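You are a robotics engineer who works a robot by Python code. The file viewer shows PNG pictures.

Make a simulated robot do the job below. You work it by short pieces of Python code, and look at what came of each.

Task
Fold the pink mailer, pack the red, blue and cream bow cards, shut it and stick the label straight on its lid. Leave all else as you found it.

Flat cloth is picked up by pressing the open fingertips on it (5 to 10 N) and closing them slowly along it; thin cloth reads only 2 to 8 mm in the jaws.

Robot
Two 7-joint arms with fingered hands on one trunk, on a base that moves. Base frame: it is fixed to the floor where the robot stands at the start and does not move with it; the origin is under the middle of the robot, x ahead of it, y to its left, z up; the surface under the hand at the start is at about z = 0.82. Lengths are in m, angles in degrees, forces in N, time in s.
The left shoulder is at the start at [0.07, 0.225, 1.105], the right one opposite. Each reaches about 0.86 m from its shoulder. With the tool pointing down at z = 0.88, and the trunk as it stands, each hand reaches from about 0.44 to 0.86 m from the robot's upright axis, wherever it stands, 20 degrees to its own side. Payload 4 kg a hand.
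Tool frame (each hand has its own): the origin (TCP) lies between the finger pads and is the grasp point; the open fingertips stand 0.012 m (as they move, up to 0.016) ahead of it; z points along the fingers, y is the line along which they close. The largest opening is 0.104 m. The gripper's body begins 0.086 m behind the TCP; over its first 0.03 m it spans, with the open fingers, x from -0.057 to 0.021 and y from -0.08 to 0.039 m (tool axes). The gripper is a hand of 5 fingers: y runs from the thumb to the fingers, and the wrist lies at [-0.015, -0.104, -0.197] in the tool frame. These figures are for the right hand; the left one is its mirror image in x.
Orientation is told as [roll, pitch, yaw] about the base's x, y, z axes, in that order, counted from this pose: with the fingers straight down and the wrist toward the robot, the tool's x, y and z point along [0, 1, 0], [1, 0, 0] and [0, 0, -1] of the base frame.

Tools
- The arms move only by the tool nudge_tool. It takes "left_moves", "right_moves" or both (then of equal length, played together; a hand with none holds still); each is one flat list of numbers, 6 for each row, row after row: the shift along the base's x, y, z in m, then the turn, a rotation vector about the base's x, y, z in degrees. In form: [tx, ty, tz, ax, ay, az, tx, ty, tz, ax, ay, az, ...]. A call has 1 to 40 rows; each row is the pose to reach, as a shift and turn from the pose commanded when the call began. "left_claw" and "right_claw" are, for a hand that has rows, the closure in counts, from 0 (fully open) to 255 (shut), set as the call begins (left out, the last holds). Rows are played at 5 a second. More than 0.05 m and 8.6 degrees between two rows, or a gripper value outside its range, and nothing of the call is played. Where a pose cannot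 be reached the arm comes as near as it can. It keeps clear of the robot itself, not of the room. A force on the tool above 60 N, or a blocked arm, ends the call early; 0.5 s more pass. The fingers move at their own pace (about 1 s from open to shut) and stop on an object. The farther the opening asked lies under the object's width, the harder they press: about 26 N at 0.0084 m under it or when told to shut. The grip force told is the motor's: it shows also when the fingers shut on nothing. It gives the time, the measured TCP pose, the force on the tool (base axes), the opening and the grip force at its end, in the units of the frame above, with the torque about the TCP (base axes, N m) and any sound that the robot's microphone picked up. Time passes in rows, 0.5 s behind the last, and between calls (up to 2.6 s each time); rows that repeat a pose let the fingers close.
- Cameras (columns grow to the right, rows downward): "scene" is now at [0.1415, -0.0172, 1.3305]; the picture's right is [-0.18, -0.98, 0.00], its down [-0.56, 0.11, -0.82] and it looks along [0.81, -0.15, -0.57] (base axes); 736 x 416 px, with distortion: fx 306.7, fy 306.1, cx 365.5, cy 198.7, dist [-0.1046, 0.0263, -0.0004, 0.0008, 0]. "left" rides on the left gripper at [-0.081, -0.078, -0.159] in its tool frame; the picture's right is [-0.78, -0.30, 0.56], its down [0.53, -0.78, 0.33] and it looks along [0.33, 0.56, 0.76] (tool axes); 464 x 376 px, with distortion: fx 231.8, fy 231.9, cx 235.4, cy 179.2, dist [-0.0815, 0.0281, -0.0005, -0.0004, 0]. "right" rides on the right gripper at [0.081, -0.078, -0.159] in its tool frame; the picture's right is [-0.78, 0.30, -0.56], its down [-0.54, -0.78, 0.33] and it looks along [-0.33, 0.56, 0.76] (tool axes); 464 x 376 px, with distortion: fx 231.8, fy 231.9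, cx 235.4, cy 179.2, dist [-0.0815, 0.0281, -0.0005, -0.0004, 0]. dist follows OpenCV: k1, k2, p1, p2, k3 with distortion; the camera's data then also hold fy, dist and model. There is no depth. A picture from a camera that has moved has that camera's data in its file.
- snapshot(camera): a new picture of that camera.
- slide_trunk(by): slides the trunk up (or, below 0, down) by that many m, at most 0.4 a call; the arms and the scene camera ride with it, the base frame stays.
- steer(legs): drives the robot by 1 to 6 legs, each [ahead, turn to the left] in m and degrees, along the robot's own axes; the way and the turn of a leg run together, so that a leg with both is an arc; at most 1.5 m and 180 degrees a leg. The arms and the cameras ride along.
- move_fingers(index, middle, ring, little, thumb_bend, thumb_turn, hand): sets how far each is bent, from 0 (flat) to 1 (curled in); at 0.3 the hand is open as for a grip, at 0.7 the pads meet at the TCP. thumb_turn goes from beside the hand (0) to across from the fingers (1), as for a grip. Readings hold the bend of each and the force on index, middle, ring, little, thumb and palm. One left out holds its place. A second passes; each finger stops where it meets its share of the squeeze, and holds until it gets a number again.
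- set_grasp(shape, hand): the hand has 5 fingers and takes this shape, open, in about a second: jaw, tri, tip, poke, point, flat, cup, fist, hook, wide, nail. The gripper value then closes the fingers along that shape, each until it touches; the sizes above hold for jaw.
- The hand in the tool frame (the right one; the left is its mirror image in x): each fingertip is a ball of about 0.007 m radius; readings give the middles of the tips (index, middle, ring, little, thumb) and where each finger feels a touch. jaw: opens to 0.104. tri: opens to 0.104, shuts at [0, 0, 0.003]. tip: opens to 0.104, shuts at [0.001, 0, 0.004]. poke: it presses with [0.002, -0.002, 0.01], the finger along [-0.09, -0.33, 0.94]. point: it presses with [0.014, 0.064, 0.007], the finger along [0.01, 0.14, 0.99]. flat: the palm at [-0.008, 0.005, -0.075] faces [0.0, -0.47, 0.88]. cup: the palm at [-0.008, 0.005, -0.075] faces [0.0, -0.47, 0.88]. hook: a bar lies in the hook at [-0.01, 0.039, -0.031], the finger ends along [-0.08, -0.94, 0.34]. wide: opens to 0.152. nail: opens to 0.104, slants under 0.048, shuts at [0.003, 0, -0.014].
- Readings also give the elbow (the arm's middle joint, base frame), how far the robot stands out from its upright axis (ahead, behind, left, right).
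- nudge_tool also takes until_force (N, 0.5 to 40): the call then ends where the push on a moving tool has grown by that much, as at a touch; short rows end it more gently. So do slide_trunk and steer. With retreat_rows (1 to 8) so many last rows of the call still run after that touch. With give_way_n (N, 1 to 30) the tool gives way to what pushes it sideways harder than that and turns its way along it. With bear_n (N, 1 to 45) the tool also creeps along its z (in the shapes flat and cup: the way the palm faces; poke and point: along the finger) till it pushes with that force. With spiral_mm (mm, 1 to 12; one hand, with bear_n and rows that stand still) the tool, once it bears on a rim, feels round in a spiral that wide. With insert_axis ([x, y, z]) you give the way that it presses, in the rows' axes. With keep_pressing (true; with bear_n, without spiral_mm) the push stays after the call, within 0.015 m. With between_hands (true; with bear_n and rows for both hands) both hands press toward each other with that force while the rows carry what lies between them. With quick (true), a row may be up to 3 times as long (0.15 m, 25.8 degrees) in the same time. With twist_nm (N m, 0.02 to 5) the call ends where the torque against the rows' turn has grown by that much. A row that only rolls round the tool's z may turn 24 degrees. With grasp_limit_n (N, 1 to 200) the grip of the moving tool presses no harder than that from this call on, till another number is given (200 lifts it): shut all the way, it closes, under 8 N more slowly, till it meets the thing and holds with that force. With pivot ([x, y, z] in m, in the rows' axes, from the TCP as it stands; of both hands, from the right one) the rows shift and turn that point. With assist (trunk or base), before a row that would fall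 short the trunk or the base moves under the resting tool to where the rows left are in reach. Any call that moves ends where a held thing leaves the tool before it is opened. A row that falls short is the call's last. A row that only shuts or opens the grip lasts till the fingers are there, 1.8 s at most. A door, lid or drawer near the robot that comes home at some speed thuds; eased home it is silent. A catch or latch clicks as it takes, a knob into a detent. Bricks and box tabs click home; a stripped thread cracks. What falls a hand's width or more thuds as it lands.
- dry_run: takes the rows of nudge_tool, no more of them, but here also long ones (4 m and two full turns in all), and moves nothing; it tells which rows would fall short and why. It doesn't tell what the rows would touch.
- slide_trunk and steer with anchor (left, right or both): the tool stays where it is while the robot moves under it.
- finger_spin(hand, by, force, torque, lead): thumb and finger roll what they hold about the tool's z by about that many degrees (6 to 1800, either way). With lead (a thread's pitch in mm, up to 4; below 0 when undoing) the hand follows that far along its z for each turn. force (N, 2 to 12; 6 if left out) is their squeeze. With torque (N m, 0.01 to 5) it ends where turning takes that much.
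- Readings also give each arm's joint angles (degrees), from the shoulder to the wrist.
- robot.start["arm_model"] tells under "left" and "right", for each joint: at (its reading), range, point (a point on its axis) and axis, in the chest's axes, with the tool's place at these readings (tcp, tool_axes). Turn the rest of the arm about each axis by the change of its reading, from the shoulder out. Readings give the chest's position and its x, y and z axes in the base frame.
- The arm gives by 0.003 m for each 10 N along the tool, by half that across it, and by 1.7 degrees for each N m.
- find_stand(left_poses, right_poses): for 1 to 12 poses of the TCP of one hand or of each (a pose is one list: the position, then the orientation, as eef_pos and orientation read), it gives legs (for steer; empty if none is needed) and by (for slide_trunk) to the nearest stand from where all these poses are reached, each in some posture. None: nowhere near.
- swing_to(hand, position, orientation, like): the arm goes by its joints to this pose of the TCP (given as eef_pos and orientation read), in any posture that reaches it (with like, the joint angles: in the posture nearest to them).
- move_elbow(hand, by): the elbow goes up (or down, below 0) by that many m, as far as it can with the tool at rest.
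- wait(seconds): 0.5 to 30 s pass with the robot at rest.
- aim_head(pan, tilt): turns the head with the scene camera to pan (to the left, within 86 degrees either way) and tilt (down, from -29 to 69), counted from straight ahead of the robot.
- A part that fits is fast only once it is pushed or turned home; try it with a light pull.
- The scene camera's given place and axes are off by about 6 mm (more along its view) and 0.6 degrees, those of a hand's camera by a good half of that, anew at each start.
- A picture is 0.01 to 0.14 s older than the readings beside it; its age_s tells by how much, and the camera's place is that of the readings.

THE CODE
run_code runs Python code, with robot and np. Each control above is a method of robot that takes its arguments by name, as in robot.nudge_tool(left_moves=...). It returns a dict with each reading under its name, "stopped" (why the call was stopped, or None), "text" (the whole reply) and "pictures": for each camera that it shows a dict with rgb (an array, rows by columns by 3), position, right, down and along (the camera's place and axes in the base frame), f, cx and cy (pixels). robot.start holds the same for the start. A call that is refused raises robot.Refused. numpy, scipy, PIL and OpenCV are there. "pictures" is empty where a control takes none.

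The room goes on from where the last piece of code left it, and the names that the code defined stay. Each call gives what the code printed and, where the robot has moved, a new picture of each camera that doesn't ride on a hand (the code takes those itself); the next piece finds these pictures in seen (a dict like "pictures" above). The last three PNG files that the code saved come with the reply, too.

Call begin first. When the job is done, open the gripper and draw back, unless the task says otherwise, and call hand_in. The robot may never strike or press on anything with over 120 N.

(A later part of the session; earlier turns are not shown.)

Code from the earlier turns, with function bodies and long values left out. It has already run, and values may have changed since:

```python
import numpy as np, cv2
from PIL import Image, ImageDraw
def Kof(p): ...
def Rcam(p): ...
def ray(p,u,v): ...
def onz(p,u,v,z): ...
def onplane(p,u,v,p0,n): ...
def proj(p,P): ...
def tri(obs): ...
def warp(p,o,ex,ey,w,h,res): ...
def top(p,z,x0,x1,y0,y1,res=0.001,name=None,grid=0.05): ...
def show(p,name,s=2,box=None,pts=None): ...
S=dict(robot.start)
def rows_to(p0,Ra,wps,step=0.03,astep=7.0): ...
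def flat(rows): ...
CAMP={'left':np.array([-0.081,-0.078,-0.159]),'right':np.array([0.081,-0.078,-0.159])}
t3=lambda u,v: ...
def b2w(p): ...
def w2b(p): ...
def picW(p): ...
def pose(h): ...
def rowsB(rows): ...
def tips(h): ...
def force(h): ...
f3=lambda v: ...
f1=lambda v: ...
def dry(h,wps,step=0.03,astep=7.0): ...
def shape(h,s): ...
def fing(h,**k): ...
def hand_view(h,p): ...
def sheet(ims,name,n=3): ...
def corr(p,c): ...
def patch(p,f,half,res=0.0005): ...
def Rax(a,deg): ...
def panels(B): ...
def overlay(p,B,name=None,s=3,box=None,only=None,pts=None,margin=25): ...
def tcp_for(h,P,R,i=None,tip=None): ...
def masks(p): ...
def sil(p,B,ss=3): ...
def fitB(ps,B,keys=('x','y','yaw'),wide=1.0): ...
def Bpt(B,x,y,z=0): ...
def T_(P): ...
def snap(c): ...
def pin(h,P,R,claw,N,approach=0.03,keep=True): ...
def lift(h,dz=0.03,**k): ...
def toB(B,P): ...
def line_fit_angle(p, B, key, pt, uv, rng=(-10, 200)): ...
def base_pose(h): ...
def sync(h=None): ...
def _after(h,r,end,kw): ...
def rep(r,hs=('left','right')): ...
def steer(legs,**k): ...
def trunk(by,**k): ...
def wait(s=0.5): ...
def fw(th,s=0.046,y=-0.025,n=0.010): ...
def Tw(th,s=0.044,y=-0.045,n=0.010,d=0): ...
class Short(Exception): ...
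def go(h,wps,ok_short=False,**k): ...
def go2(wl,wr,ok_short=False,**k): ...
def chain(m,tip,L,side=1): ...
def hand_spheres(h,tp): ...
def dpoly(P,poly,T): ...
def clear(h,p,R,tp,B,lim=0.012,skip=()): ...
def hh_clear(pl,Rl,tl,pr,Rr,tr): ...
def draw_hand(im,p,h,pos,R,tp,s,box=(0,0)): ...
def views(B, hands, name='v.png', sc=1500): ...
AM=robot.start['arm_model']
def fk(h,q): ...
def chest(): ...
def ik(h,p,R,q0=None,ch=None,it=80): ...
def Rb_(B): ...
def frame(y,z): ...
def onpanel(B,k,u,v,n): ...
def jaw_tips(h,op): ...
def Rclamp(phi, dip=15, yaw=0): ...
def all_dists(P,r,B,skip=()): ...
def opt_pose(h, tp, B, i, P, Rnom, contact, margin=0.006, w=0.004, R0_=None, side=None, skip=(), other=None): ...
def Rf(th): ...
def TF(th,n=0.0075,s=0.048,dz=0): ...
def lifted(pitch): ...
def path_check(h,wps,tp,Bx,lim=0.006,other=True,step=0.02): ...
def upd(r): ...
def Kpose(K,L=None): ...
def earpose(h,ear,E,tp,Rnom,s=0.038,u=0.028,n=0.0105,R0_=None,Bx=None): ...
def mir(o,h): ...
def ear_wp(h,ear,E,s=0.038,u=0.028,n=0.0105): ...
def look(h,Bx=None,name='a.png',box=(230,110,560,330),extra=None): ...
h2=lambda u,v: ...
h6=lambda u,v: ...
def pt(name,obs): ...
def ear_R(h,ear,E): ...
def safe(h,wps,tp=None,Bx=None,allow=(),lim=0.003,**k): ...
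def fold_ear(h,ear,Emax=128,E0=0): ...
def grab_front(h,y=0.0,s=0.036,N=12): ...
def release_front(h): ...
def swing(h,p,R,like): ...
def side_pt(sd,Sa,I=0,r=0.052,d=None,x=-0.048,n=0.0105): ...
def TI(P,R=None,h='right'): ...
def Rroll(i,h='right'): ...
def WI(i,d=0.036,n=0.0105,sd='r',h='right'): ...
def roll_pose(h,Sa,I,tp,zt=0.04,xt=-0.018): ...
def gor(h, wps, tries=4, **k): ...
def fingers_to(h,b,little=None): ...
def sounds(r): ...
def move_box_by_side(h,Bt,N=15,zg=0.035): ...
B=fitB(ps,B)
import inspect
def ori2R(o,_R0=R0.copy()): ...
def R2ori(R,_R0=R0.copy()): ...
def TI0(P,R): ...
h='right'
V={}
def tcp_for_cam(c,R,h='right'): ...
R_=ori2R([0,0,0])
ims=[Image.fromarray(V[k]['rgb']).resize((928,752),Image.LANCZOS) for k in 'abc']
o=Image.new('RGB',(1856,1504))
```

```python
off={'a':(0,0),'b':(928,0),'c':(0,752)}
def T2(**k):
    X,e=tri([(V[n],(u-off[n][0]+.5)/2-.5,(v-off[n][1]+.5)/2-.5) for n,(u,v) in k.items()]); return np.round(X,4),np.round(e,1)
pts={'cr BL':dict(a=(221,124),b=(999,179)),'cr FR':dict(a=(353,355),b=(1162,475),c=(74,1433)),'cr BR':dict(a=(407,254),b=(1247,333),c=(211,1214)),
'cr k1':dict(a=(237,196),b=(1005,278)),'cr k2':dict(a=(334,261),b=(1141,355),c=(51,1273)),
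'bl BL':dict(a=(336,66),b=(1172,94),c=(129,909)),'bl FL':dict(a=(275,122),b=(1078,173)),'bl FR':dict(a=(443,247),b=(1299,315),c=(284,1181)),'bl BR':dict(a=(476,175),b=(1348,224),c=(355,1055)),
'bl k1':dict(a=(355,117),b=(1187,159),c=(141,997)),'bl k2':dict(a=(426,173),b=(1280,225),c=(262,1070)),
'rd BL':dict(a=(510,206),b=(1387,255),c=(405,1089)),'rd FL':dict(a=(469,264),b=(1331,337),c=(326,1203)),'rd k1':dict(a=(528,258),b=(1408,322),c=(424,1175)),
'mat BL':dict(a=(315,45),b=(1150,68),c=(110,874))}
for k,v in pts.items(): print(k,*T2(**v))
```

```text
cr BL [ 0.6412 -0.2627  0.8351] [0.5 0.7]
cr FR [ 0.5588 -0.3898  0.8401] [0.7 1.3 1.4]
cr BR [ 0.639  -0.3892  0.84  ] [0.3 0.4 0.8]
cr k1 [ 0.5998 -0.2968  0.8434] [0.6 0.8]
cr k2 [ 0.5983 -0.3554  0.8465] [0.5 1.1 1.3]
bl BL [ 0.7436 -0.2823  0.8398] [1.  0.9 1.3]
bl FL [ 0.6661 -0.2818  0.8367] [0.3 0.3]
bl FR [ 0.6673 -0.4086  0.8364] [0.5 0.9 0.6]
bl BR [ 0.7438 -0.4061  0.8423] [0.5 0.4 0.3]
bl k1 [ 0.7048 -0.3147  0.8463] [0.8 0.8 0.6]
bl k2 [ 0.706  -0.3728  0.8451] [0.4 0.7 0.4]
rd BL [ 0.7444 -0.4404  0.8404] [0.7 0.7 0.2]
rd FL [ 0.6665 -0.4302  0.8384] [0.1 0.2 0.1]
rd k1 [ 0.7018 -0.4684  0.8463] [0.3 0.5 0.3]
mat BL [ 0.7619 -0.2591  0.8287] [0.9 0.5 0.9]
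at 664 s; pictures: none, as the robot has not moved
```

```python
h='right'
safe(h,[(np.array([0.60,-0.36,0.95]),ori2R([0,0,0]))],quiet=True)
shape(h,'wide'); WT={}
for c in (0,15,30,45,60):
    p_,R_=base_pose(h); go(h,[(p_,R_)],claw=c,hold=3,quiet=True); WT[c]=np.array(S['right_fingertips']); print(c,S['right_opening'],S['right_fingertips'])
p_,R_=base_pose(h); go(h,[(p_,R_)],claw=35,hold=3,quiet=True)
pl=snap('left'); pr=snap('right'); ps=snap('scene')
o=Image.new('RGB',(1856,752)); o.paste(show(pr,'t.png',2),(0,0)); o.paste(show(ps,'t.png',5,(460,110,640,260)),(928,0)); o.save('a.png')
print(AM['right']['range'])
for yaw in (90,-90):
  for P_ in ([0.705,-0.50,0.84],[0.705,-0.345,0.84],[0.6,-0.326,0.84],[0.57,-0.05,0.84]):
    for bx in (0.0,0.1):
        c,Rc=chest(); q=np.array(S['right_joint angles'])
        for yy in np.linspace(0,yaw,5): q,e,el=ik(h,P_,ori2R([0,0,yy]),q,ch=(c+[bx,0,0],Rc))
        print(yaw,P_,bx,np.round(q),round(e,3),np.round(el,2))
```

```text
0 0.1513 [[0.0064, 0.0818, -0.0139], [-0.0106, 0.083, -0.0132], [-0.0277, 0.0838, -0.0172], [-0.046, 0.0778, -0.0382], [0.0005, -0.0841, -0.0146]]
15 0.142 [[0.0067, 0.0781, -0.0099], [-0.0114, 0.0789, -0.0086], [-0.0278, 0.079, -0.0128], [-0.0439, 0.0747, -0.0339], [0.0005, -0.0801, -0.01]]
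30 0.1332 [[0.0056, 0.0742, -0.0058], [-0.011, 0.0741, -0.0055], [-0.0279, 0.0756, -0.0089], [-0.0439, 0.0702, -0.0308], [-0.0006, -0.0741, -0.0072]]
45 0.1257 [[0.0064, 0.0687, -0.0042], [-0.0113, 0.0698, -0.001], [-0.0272, 0.0692, -0.0064], [-0.0441, 0.0671, -0.0274], [0.0002, -0.0701, -0.0044]]
60 0.1165 [[0.006, 0.0651, -0.0003], [-0.0111, 0.0646, -0.0002], [-0.0272, 0.0663, -0.0023], [-0.0432, 0.0629, -0.0245], [0.0003, -0.0649, -0.0021]]
[[-66.0, 170.0], [-23.0, 147.0], [-147.0, 147.0], [2.0, 144.0], [-164.0, 164.0], [-115.0, 115.0], [-172.0, 172.0]]
90 [0.705, -0.5, 0.84] 0.0 [  99.   12.  -42.   12.   72.  -88. -147.] 0.534 [ 0.36 -0.28  1.26]
90 [0.705, -0.5, 0.84] 0.1 [  89.   22.  -46.   12.   77.  -94. -141.] 0.342 [ 0.45 -0.33  1.2 ]
90 [0.705, -0.345, 0.84] 0.0 [  92.    6.  -41.   12.   77.  -85. -131.] 0.401 [ 0.37 -0.25  1.22]
90 [0.705, -0.345, 0.84] 0.1 [  72.   24.  -46.   12.   87.  -91. -112.] 0.037 [ 0.44 -0.34  1.11]
90 [0.6, -0.326, 0.84] 0.0 [  66.   30.  -50.   26.   93.  -89. -101.] 0.0 [ 0.31 -0.37  1.09]
90 [0.6, -0.326, 0.84] 0.1 [ 48.  52. -50.  72. 102. -80. -82.] 0.0 [ 0.31 -0.48  1.06]
90 [0.57, -0.05, 0.84] 0.0 [ 61.  19. -62.  60.  89. -70. -61.] 0.0 [ 0.32 -0.32  1.05]
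90 [0.57, -0.05, 0.84] 0.1 [ 55.  33. -67.  90.  86. -63. -44.] 0.0 [ 0.38 -0.39  1.04]
-90 [0.705, -0.5, 0.84] 0.0 [ 83.   6. -55.  12.  20. -61.  83.] 0.315 [ 0.37 -0.24  1.17]
-90 [0.705, -0.5, 0.84] 0.1 [ 61.  38. -58.  49.  28. -90.  98.] 0.0 [ 0.38 -0.41  1.07]
-90 [0.705, -0.345, 0.84] 0.0 [ 79.  -1. -54.  12.  17. -76.  97.] 0.179 [ 0.36 -0.2   1.14]
-90 [0.705, -0.345, 0.84] 0.1 [ 69.  31. -80.  60.  43. -99. 120.] 0.0 [ 0.42 -0.37  1.1 ]
-90 [0.6, -0.326, 0.84] 0.0 [  71.   30.  -84.   62.   46. -100.  123.] 0.0 [ 0.32 -0.37  1.1 ]
-90 [0.6, -0.326, 0.84] 0.1 [  74.   44.  -95.   92.   54. -103.  141.] 0.0 [ 0.38 -0.44  1.12]
-90 [0.57, -0.05, 0.84] 0.0 [  76.   -6.  -97.   43.   62. -105.  141.] 0.0 [ 0.35 -0.17  1.11]
-90 [0.57, -0.05, 0.84] 0.1 [  85.    3. -112.   76.   81. -103.  167.] 0.0 [ 0.47 -0.22  1.16]
at 675 s; pictures: scene, t.png, a.png
```

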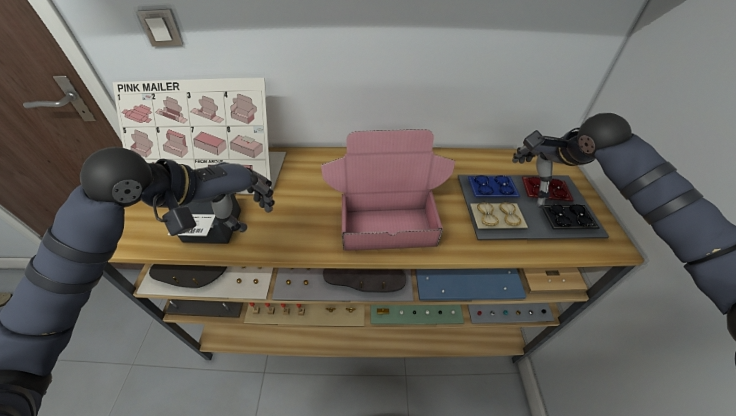

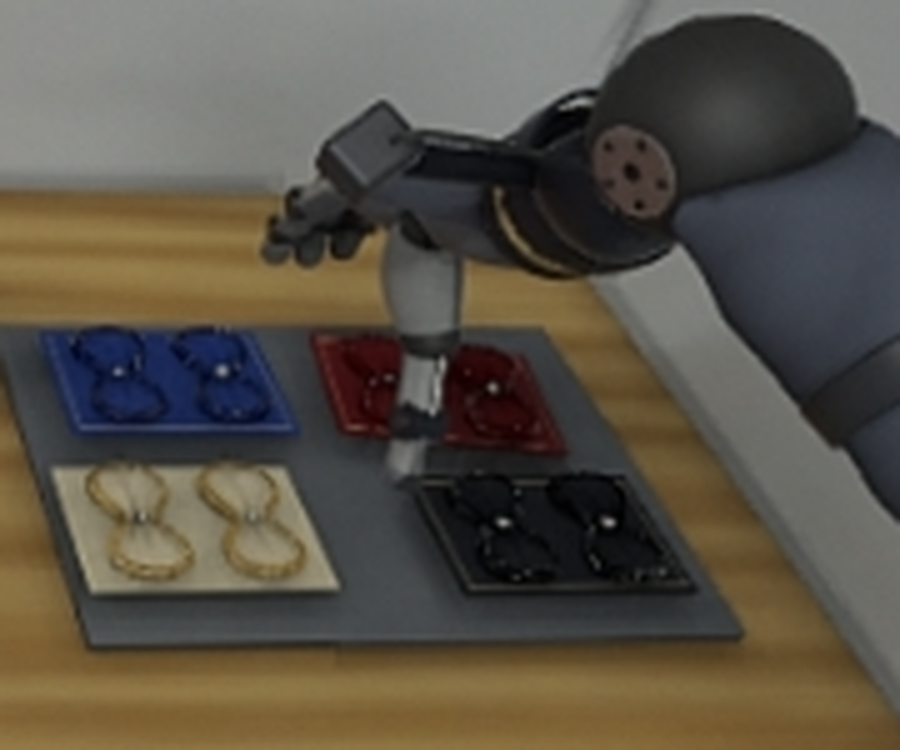

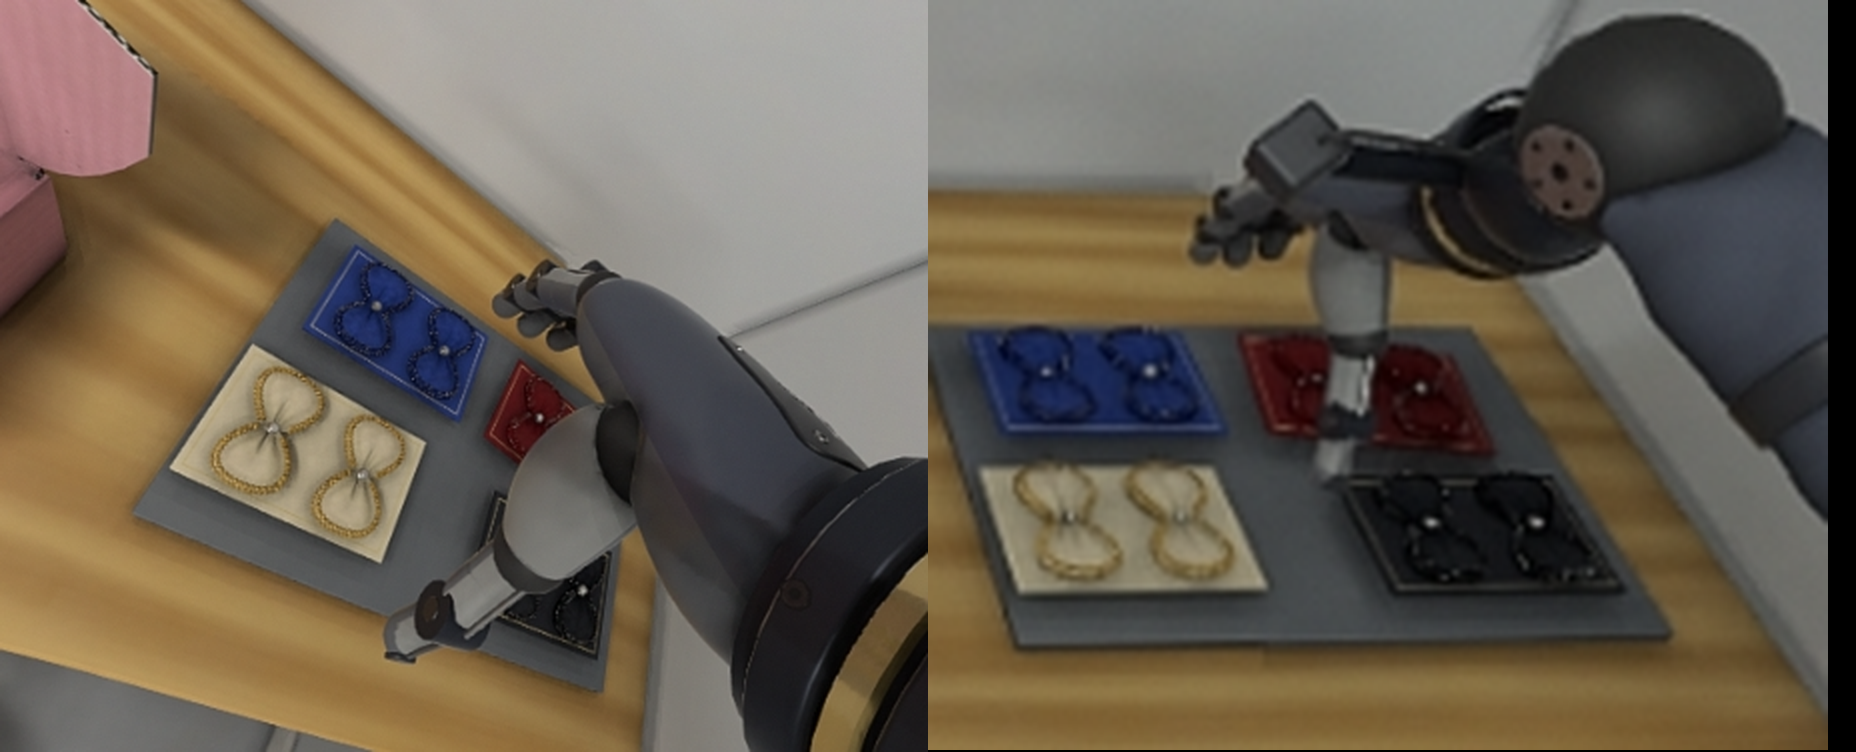

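```python
go(h,[(np.array([0.52,-0.36,0.96]),ori2R([0,0,0]))],quiet=True)
steer([[0.09,0]])
tpw=WT[30]
for nm,P_,o_ in (('d',[0.68,-0.555,0.895],[0,0,-20]),('e',[0.70,-0.53,0.90],[0,0,-60]),('f',[0.705,-0.50,0.90],[0,0,-97])):
    R_=ori2R(o_); q,e,el=ik(h,P_,R_); print(nm,np.round(q),e,np.round(el,2))
    safe(h,[(np.array(P_),R_)],quiet=True,hold=1); V[nm]=snap('right'); print(np.round(b2w(S['right_elbow']),3) if 'right_elbow' in S else [k for k in S if 'elbow' in k])
ims=[Image.fromarray(V[k]['rgb']).resize((928,752),Image.LANCZOS) for k in 'def']
o=Image.new('RGB',(1856,1504)); 
for i,m in enumerate(ims): o.paste(m,((i%2)*928,(i//2)*752))
o.save('a.png')
```

```text
robot [0.0566 0.0015] 1.1 None
d [ 47.  61. -40.  67.  55. -57.  21.] 2.973368521792156e-16 [ 0.27 -0.5   1.09]
[ 0.267 -0.5    1.08 ]
e [ 57.  50. -48.  64.  31. -79.  69.] 6.871687184528105e-18 [ 0.32 -0.46  1.08]
[ 0.324 -0.46   1.069]
f [ 66.  34. -49.  44.  20. -98.  96.] 4.615257445604879e-16 [ 0.39 -0.39  1.09]
[ 0.392 -0.385  1.086]
at 683 s; pictures: scene, a.png
```

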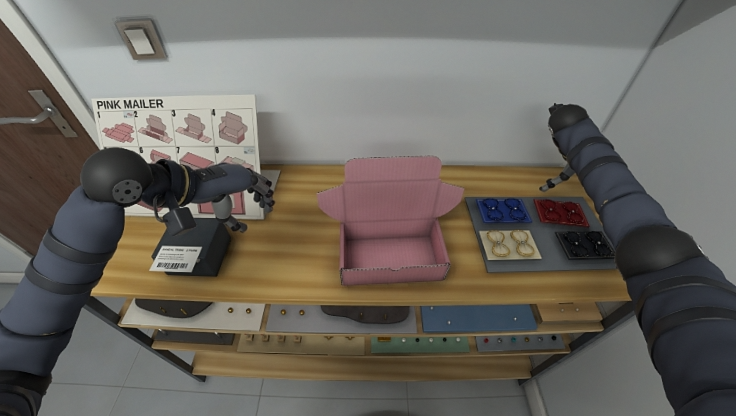

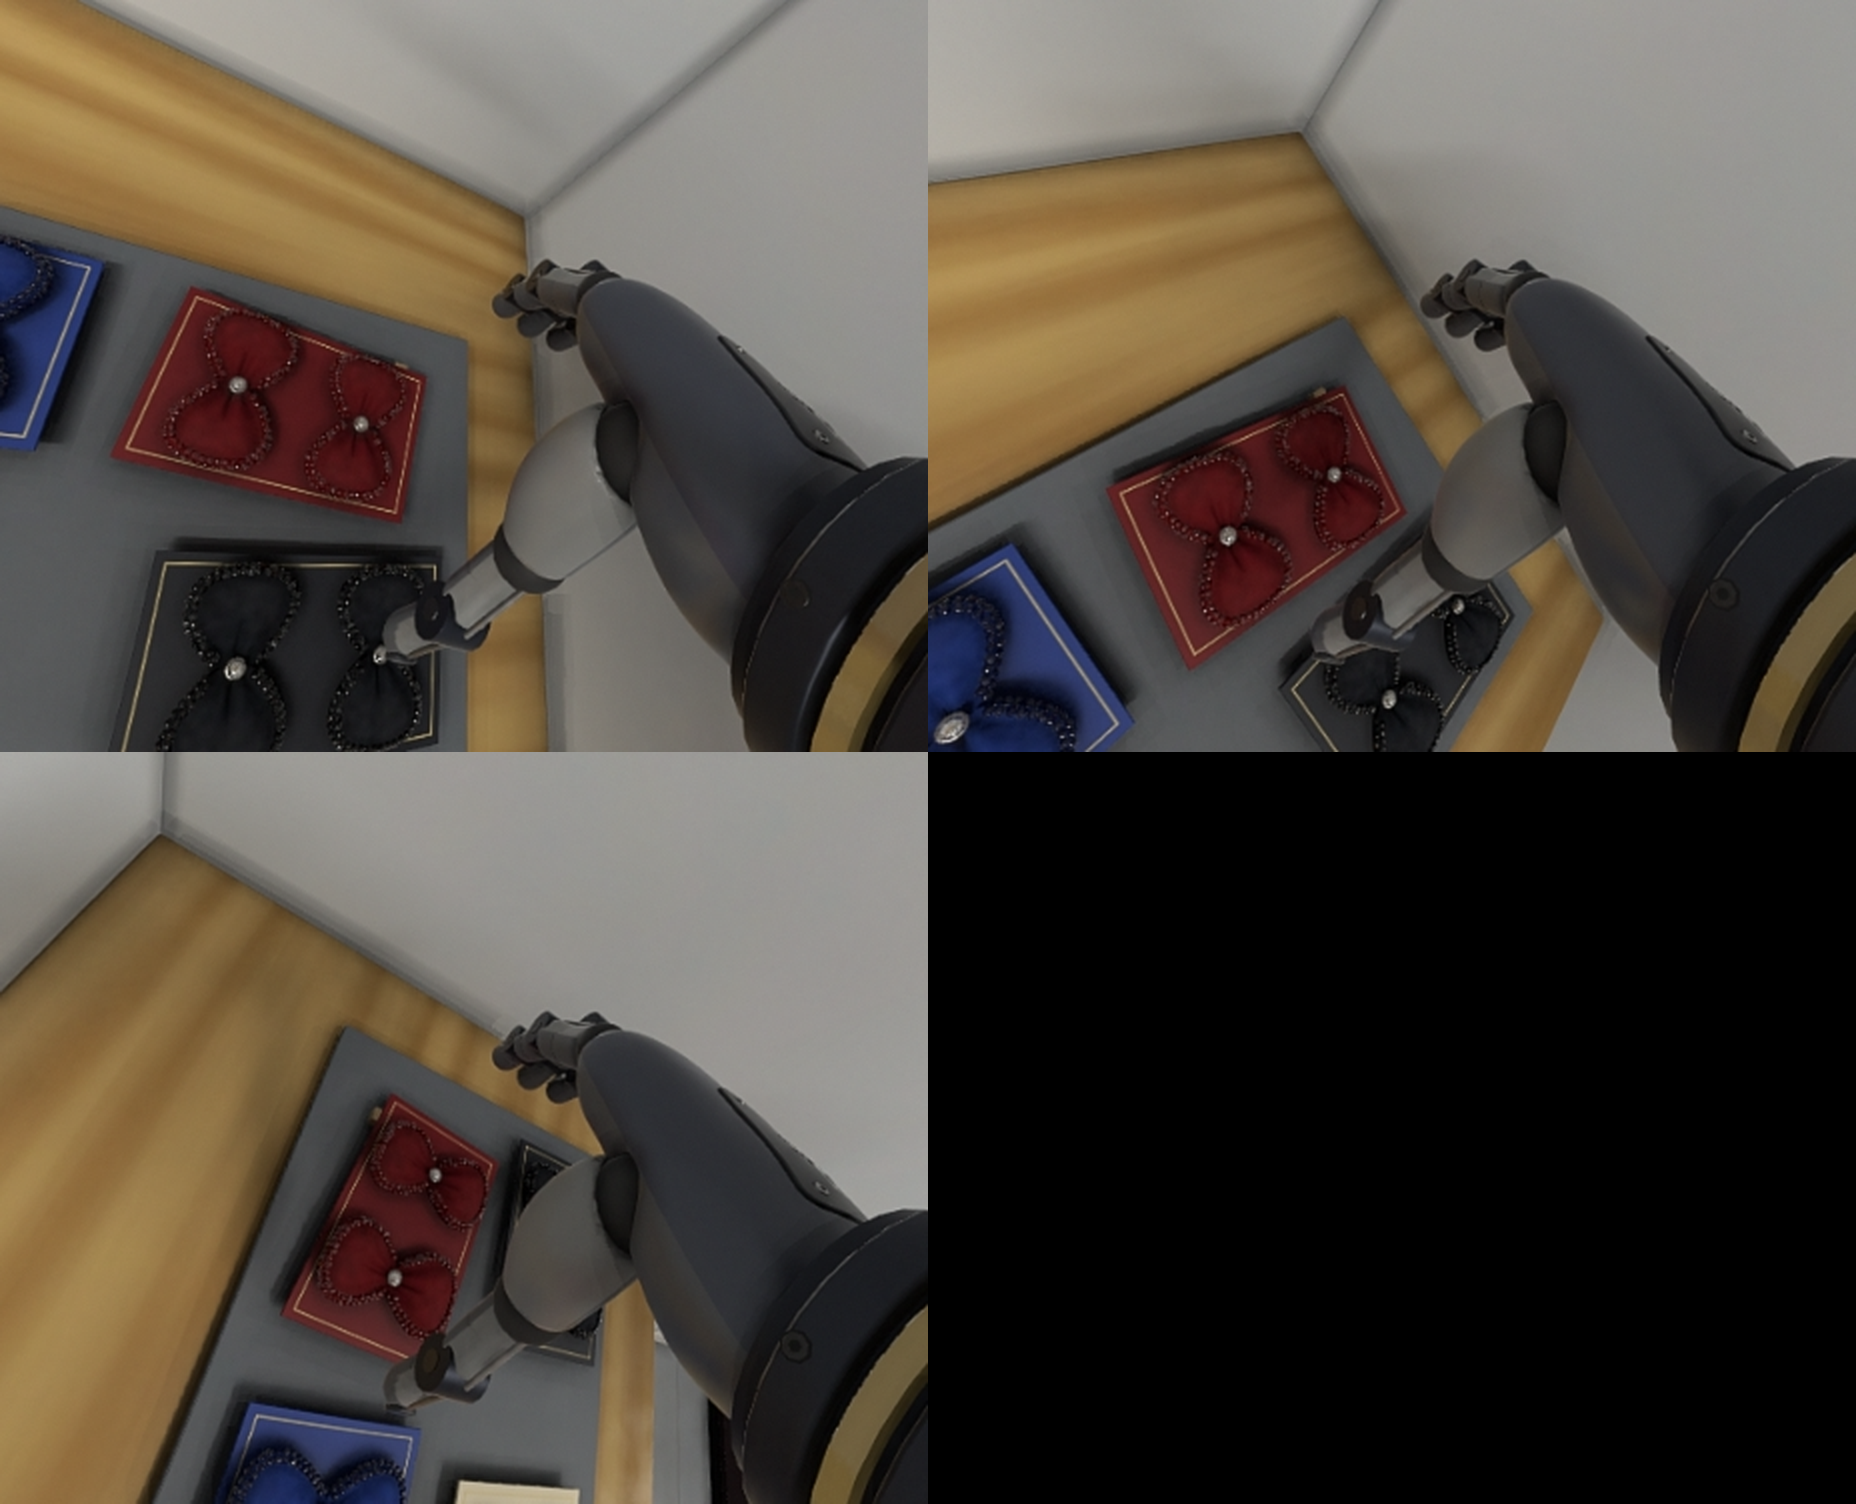

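```python
off.update({'d':(0,0),'e':(928,0),'f':(0,752)})
pts={'rd BL':dict(d=(192,287),e=(1107,488),f=(281,1314)),'rd FL':dict(d=(111,456),e=(1191,669),c=(326,1203)),'rd FR':dict(d=(402,522),e=(1407,512),f=(498,1161)),'rd BR':dict(d=(427,375),e=(1342,386),f=(391,1094)),
'rd k1':dict(d=(238,384),e=(1228,535),f=(395,1278)),'rd k2':dict(d=(361,424),e=(1334,474),f=(435,1175)),
'bl BR':dict(d=(104,263),e=(1012,544),f=(250,1403)),'bl FR':dict(d=(35,450),e=(1135,720),f=(421,1428)),'mat BR':dict(d=(467,339),e=(1343,316),f=(345,1026)),'clip':dict(d=(402,366),e=(1320,392),f=(375,1113))}
PT={}
for k,v in pts.items(): PT[k],e=T2(**v); print(k,PT[k],e)
c=np.array([PT['rd '+k] for k in('BL','FL','FR','BR')]); cen=c.mean(0); ey=(c[0]+c[1]-c[2]-c[3])/2; ex=(c[0]+c[3]-c[1]-c[2])/2
print(cen,np.linalg.norm(ey),np.linalg.norm(ex),np.degrees(np.arctan2(-ey[0],ey[1])),np.degrees(np.arctan2(ex[1],ex[0])))
o=Image.new('RGB',(1600,800)); o.paste(show(V['f'],'t.png',8,(130,150,230,250)),(0,0)); o.paste(show(V['e'],'t.png',8,(130,160,230,260)),(800,0)); o.save('t.png')
```

```text
rd BL [ 0.746  -0.4402  0.8376] [0.5 0.9 0.6]
rd FL [ 0.6666 -0.43    0.8376] [0.1 0.3 0.2]
rd FR [ 0.6507 -0.5544  0.8385] [0.1 0.3 0.2]
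rd BR [ 0.7303 -0.5628  0.8395] [0.8 0.7 0.3]
rd k1 [ 0.702  -0.4678  0.8463] [0.5 0.7 0.5]
rd k2 [ 0.6944 -0.5257  0.8457] [0.3 0.7 0.4]
bl BR [ 0.7457 -0.4056  0.8377] [0.8 1.  0.5]
bl FR [ 0.6658 -0.4069  0.8376] [0.5 1.1 0.6]
mat BR [ 0.767  -0.5971  0.8287] [0.3 0.3 0.4]
clip [ 0.7341 -0.5499  0.8354] [0.1 0.3 0.3]
[ 0.6984  -0.49685  0.8383 ] 0.12451445699194932 0.08004367557777442 -7.290544639711348 -6.672199997199406
at 683 s; pictures: t.png
```

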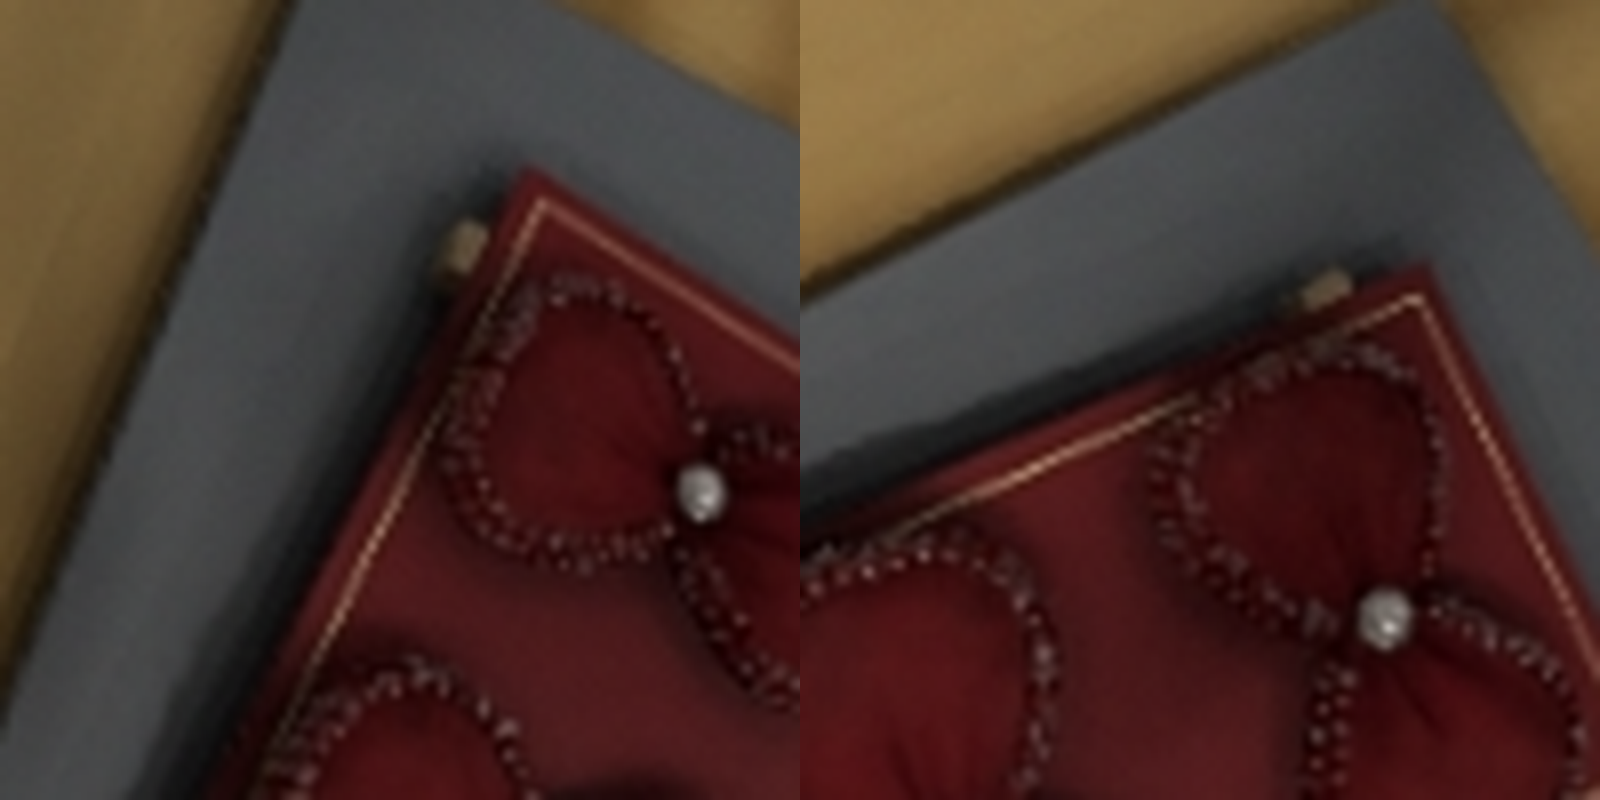

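```python
def card_pose(c,yaw,z,side=-90,dx=0.005):
    R=ori2R([0,-0.7,yaw+side]); return np.array([c[0],c[1],z])+R[:,0]*dx*np.array([1,1,0]),R
P_,R_=card_pose([0.6984,-0.4969],-7.0,0.846)
r=go(h,[(P_+[0,0,0.03],R_),(P_,R_)],claw=26,step=0.01,hold=2)
print(np.round(tips(h),4))
p1=snap('right'); ps=snap('scene')
o=Image.new('RGB',(1856,752)); o.paste(show(p1,'t.png',2,pts=c),(0,0)); o.paste(show(ps,'t.png',5,(470,150,650,300)),(928,0)); o.save('a.png')
import os; os.remove('t.png')
```

```text
t=684.4 stop=None
 r p=[0.7036 -0.4963 0.8463] o=[0.3 -0.4 -97.1] F=[-0.3 -0.3 -0.1] Fm=[0.1 -0.0 -0.3] open=0.1363 ff=[0.0, 0.0, 0.1, 0.0, 0.0, 0.1]
[[ 0.7001 -0.5719  0.8548]
 [ 0.6832 -0.5692  0.8523]
 [ 0.6679 -0.5689  0.8566]
 [ 0.6514 -0.5627  0.8772]
 [ 0.7133 -0.4205  0.8543]]
at 684 s; pictures: scene, a.png
```

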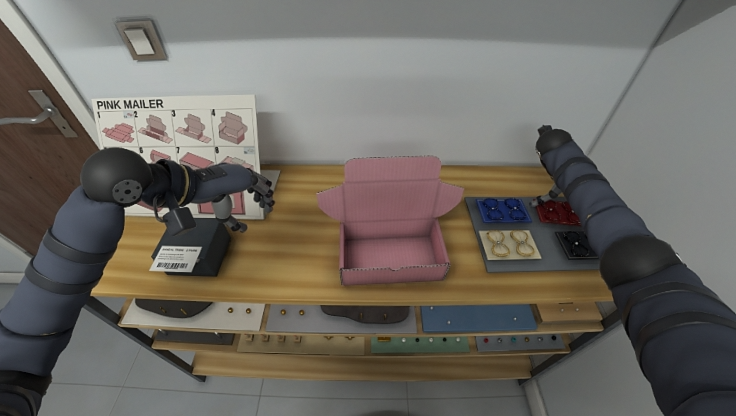

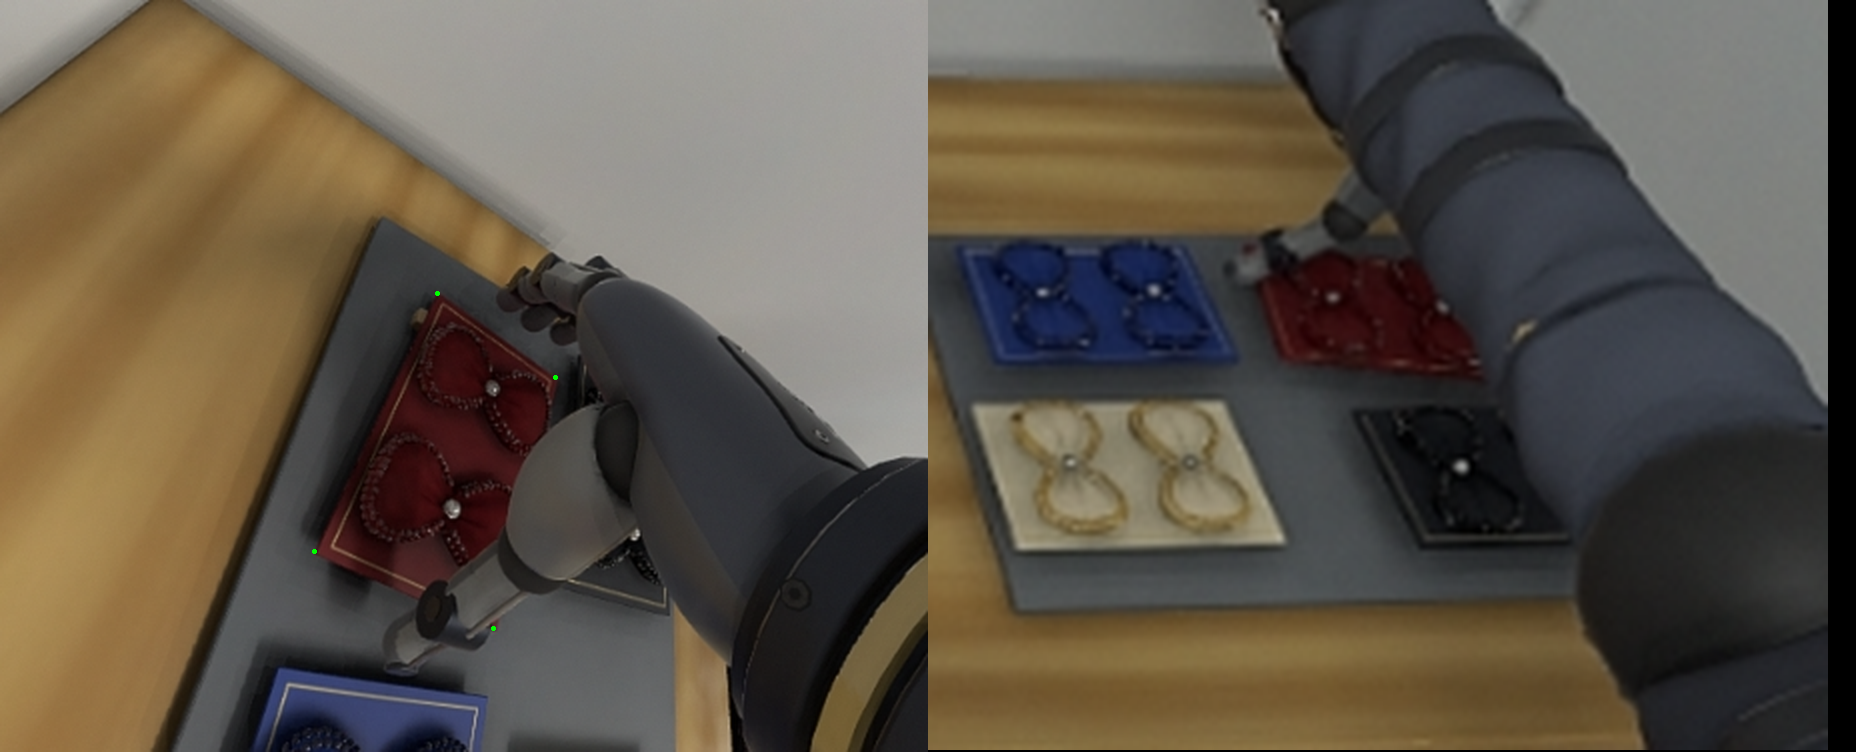

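```python
P_,R_=card_pose([0.6982,-0.4982],-7.0,0.846)
r=go(h,[(P_,R_)],quiet=True)
P2=P_.copy(); P2[2]=0.826
r=go(h,[(P2,R_)],step=0.002,until_force=1.2)
print(np.round(tips(h),4))
p1=snap('right'); show(p1,'a.png',2.5)
```

```text
t=687.5 stop=stopped in row 10 (right hand): the force on the tool changed by as much as was asked; the commanded pose now lies on the row's line, as far along as the tool got
 r p=[0.7030 -0.4981 0.8277] o=[0.3 -0.6 -97.1] F=[-0.3 -0.4 0.7] open=0.1364 ff=[0.1, 0.3, 0.1, 0.1, 0.2, 0.0]
[[ 0.6995 -0.5736  0.8364]
 [ 0.6828 -0.5725  0.835 ]
 [ 0.6673 -0.5706  0.8383]
 [ 0.6508 -0.5643  0.8588]
 [ 0.7127 -0.4222  0.8354]]
at 687 s; pictures: scene, a.png
```

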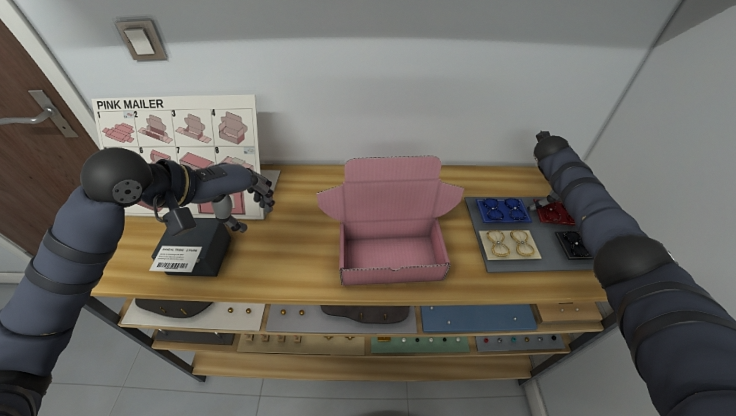

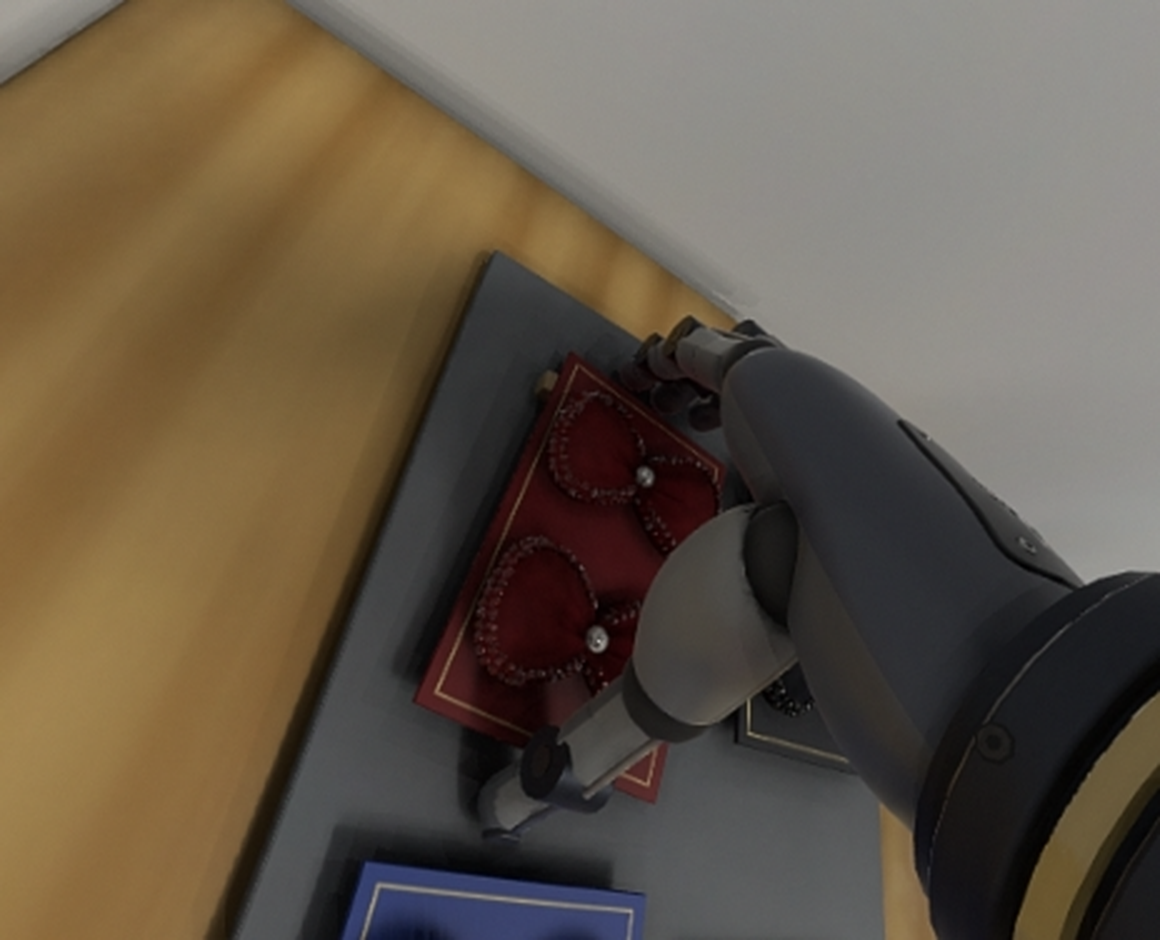

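```python
P2=P_.copy(); P2[2]=0.8318
r=go(h,[(P2,R_)],quiet=True)
r=go(h,[(P2,R_)],claw=255,grasp_limit_n=5,hold=6)
print(np.round(tips(h),4))
r=go(h,[(P2+[0,0,0.02],R_)],step=0.004,hold=1)
print(np.round(tips(h),4))
p1=snap('right'); ps=snap('scene')
o=Image.new('RGB',(1856,752)); o.paste(show(p1,'t.png',2),(0,0)); o.paste(show(ps,'t.png',5,(470,150,650,300)),(928,0)); o.save('a.png'); os.remove('t.png')
```

```text
t=690.2 stop=None
 r p=[0.7027 -0.5008 0.8348] o=[-0.2 -0.9 -97.2] F=[0.1 -0.1 4.4] Fm=[-0.2 -1.6 3.1] open=0.1229 ff=[1.6, 2.8, 1.7, 0.0, 4.9, 0.0]
   touch [[0.0058, 0.0586, -0.0042], [-0.0089, 0.0694, 0.0091], [-0.0271, 0.058, -0.0024], None, [0.0009, -0.0662, -0.0024]]
[[ 0.7011 -0.5655  0.8373]
 [ 0.6839 -0.5639  0.8347]
 [ 0.6676 -0.5595  0.8378]
 [ 0.6527 -0.5518  0.8556]
 [ 0.7131 -0.4308  0.8384]]
t=691.6 stop=stopped in row 5 (right hand): the held thing left the tool; the commanded pose is now the measured one
 r p=[0.7051 -0.5005 0.8456] o=[-0.1 -0.6 -97.2] F=[-0.2 -0.4 1.0] open=0.1127 ff=[0.0, 1.4, 0.0, 0.1, 0.5, 0.0]
   touch [None, [-0.0113, 0.0533, 0.0084], None, None, [-0.0003, -0.0551, -0.0029]]
[[ 0.7036 -0.559   0.8444]
 [ 0.6872 -0.554   0.8422]
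 [ 0.6695 -0.5573  0.847 ]
 [ 0.6562 -0.5468  0.8625]
 [ 0.7137 -0.4378  0.8474]]
at 692 s; pictures: scene, a.png
```

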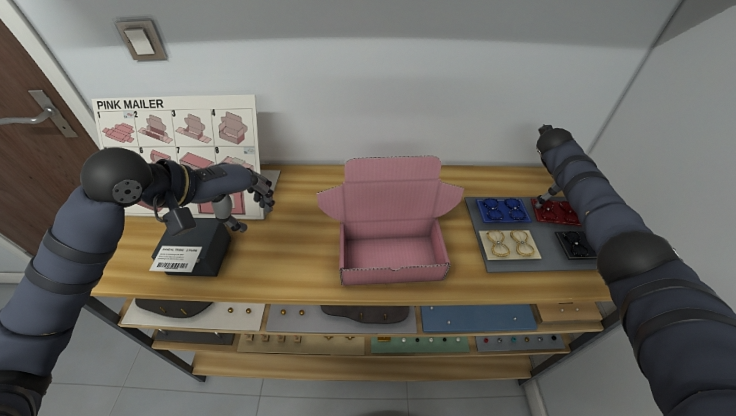

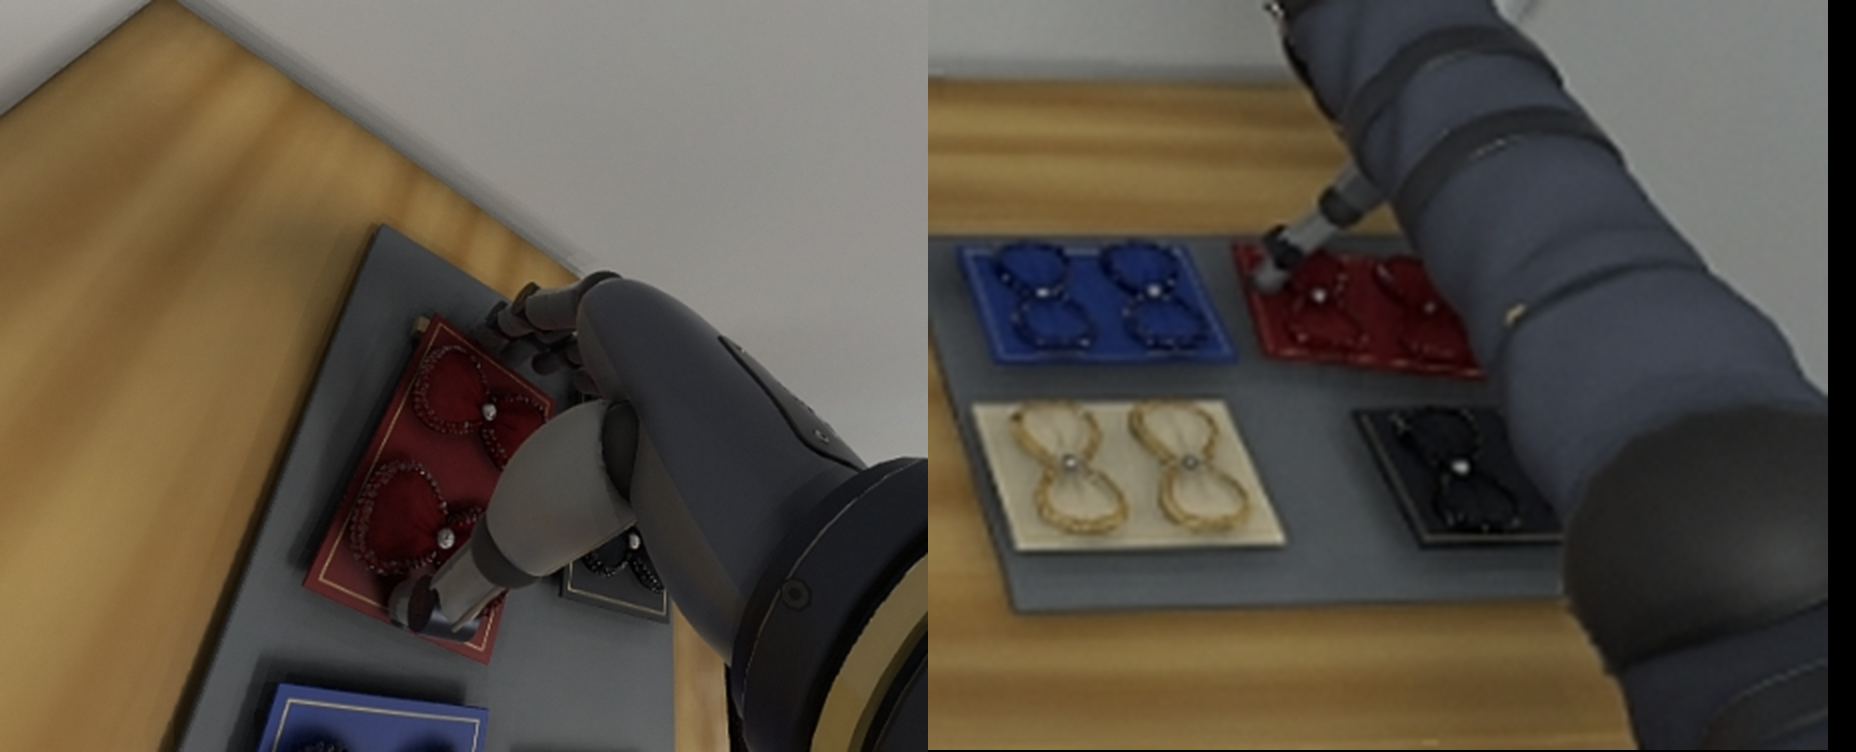

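```python
sync(h); p_,R_=pose(h)
r=gor(h,[(p_+[0,0,0.012],R_)],step=0.004,claw=62)
r=go(h,[(p_+[0,0,0.055],R_)],claw=40,quiet=True)
V['g']=snap('right')
shape(h,'nail'); NT={}
for c_ in (100,130,150,180,210,240):
    p1_,R1_=base_pose(h); go(h,[(p1_,R1_)],claw=c_,hold=2,quiet=True); NT[c_]=np.array(S['right_fingertips']); print(c_,S['right_opening'],S['right_fingertips'])
V['h']=snap('right')
top(V['h'],0.838,0.63,0.77,-0.59,-0.39,res=0.0002,name='a.png',grid=0.02)
show(V['h'],'b.png',2)
```

```text
t=692.7 stop=None
 r p=[0.7046 -0.4994 0.8565] o=[-0.3 -0.5 -97.2] F=[-0.6 0.2 0.2] open=0.1134 ff=[0.0, 0.1, 0.0, 0.0, 0.1, 0.1]
100 0.063 [[0.0003, 0.0385, -0.0022], [-0.0092, -0.0032, -0.0474], [-0.0252, -0.0068, -0.0556], [-0.0362, -0.0096, -0.0621], [-0.0004, -0.0401, -0.0037]]
130 0.0505 [[0.0, 0.0326, -0.0116], [-0.0092, -0.0032, -0.0474], [-0.0252, -0.0068, -0.0556], [-0.0362, -0.0096, -0.0621], [-0.0002, -0.0332, -0.0134]]
150 0.0438 [[0.0016, 0.0286, -0.0141], [-0.0092, -0.0032, -0.0474], [-0.0252, -0.0068, -0.0556], [-0.0372, -0.0082, -0.0623], [0.0014, -0.0299, -0.0149]]
180 0.0306 [[0.0017, 0.0233, -0.0144], [-0.0092, -0.0032, -0.0474], [-0.0252, -0.0068, -0.0556], [-0.0359, -0.0082, -0.0621], [0.0018, -0.023, -0.0144]]
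210 0.0197 [[0.0045, 0.0168, -0.0147], [-0.0092, -0.004, -0.0483], [-0.0251, -0.0064, -0.0562], [-0.0359, -0.0082, -0.0621], [0.0024, -0.0161, -0.0164]]
240 0.0078 [[0.0034, 0.0109, -0.0142], [-0.0092, -0.0036, -0.0469], [-0.0251, -0.0064, -0.0562], [-0.0368, -0.0075, -0.0625], [0.0037, -0.0112, -0.0154]]
at 703 s; pictures: scene, a.png, b.png
```

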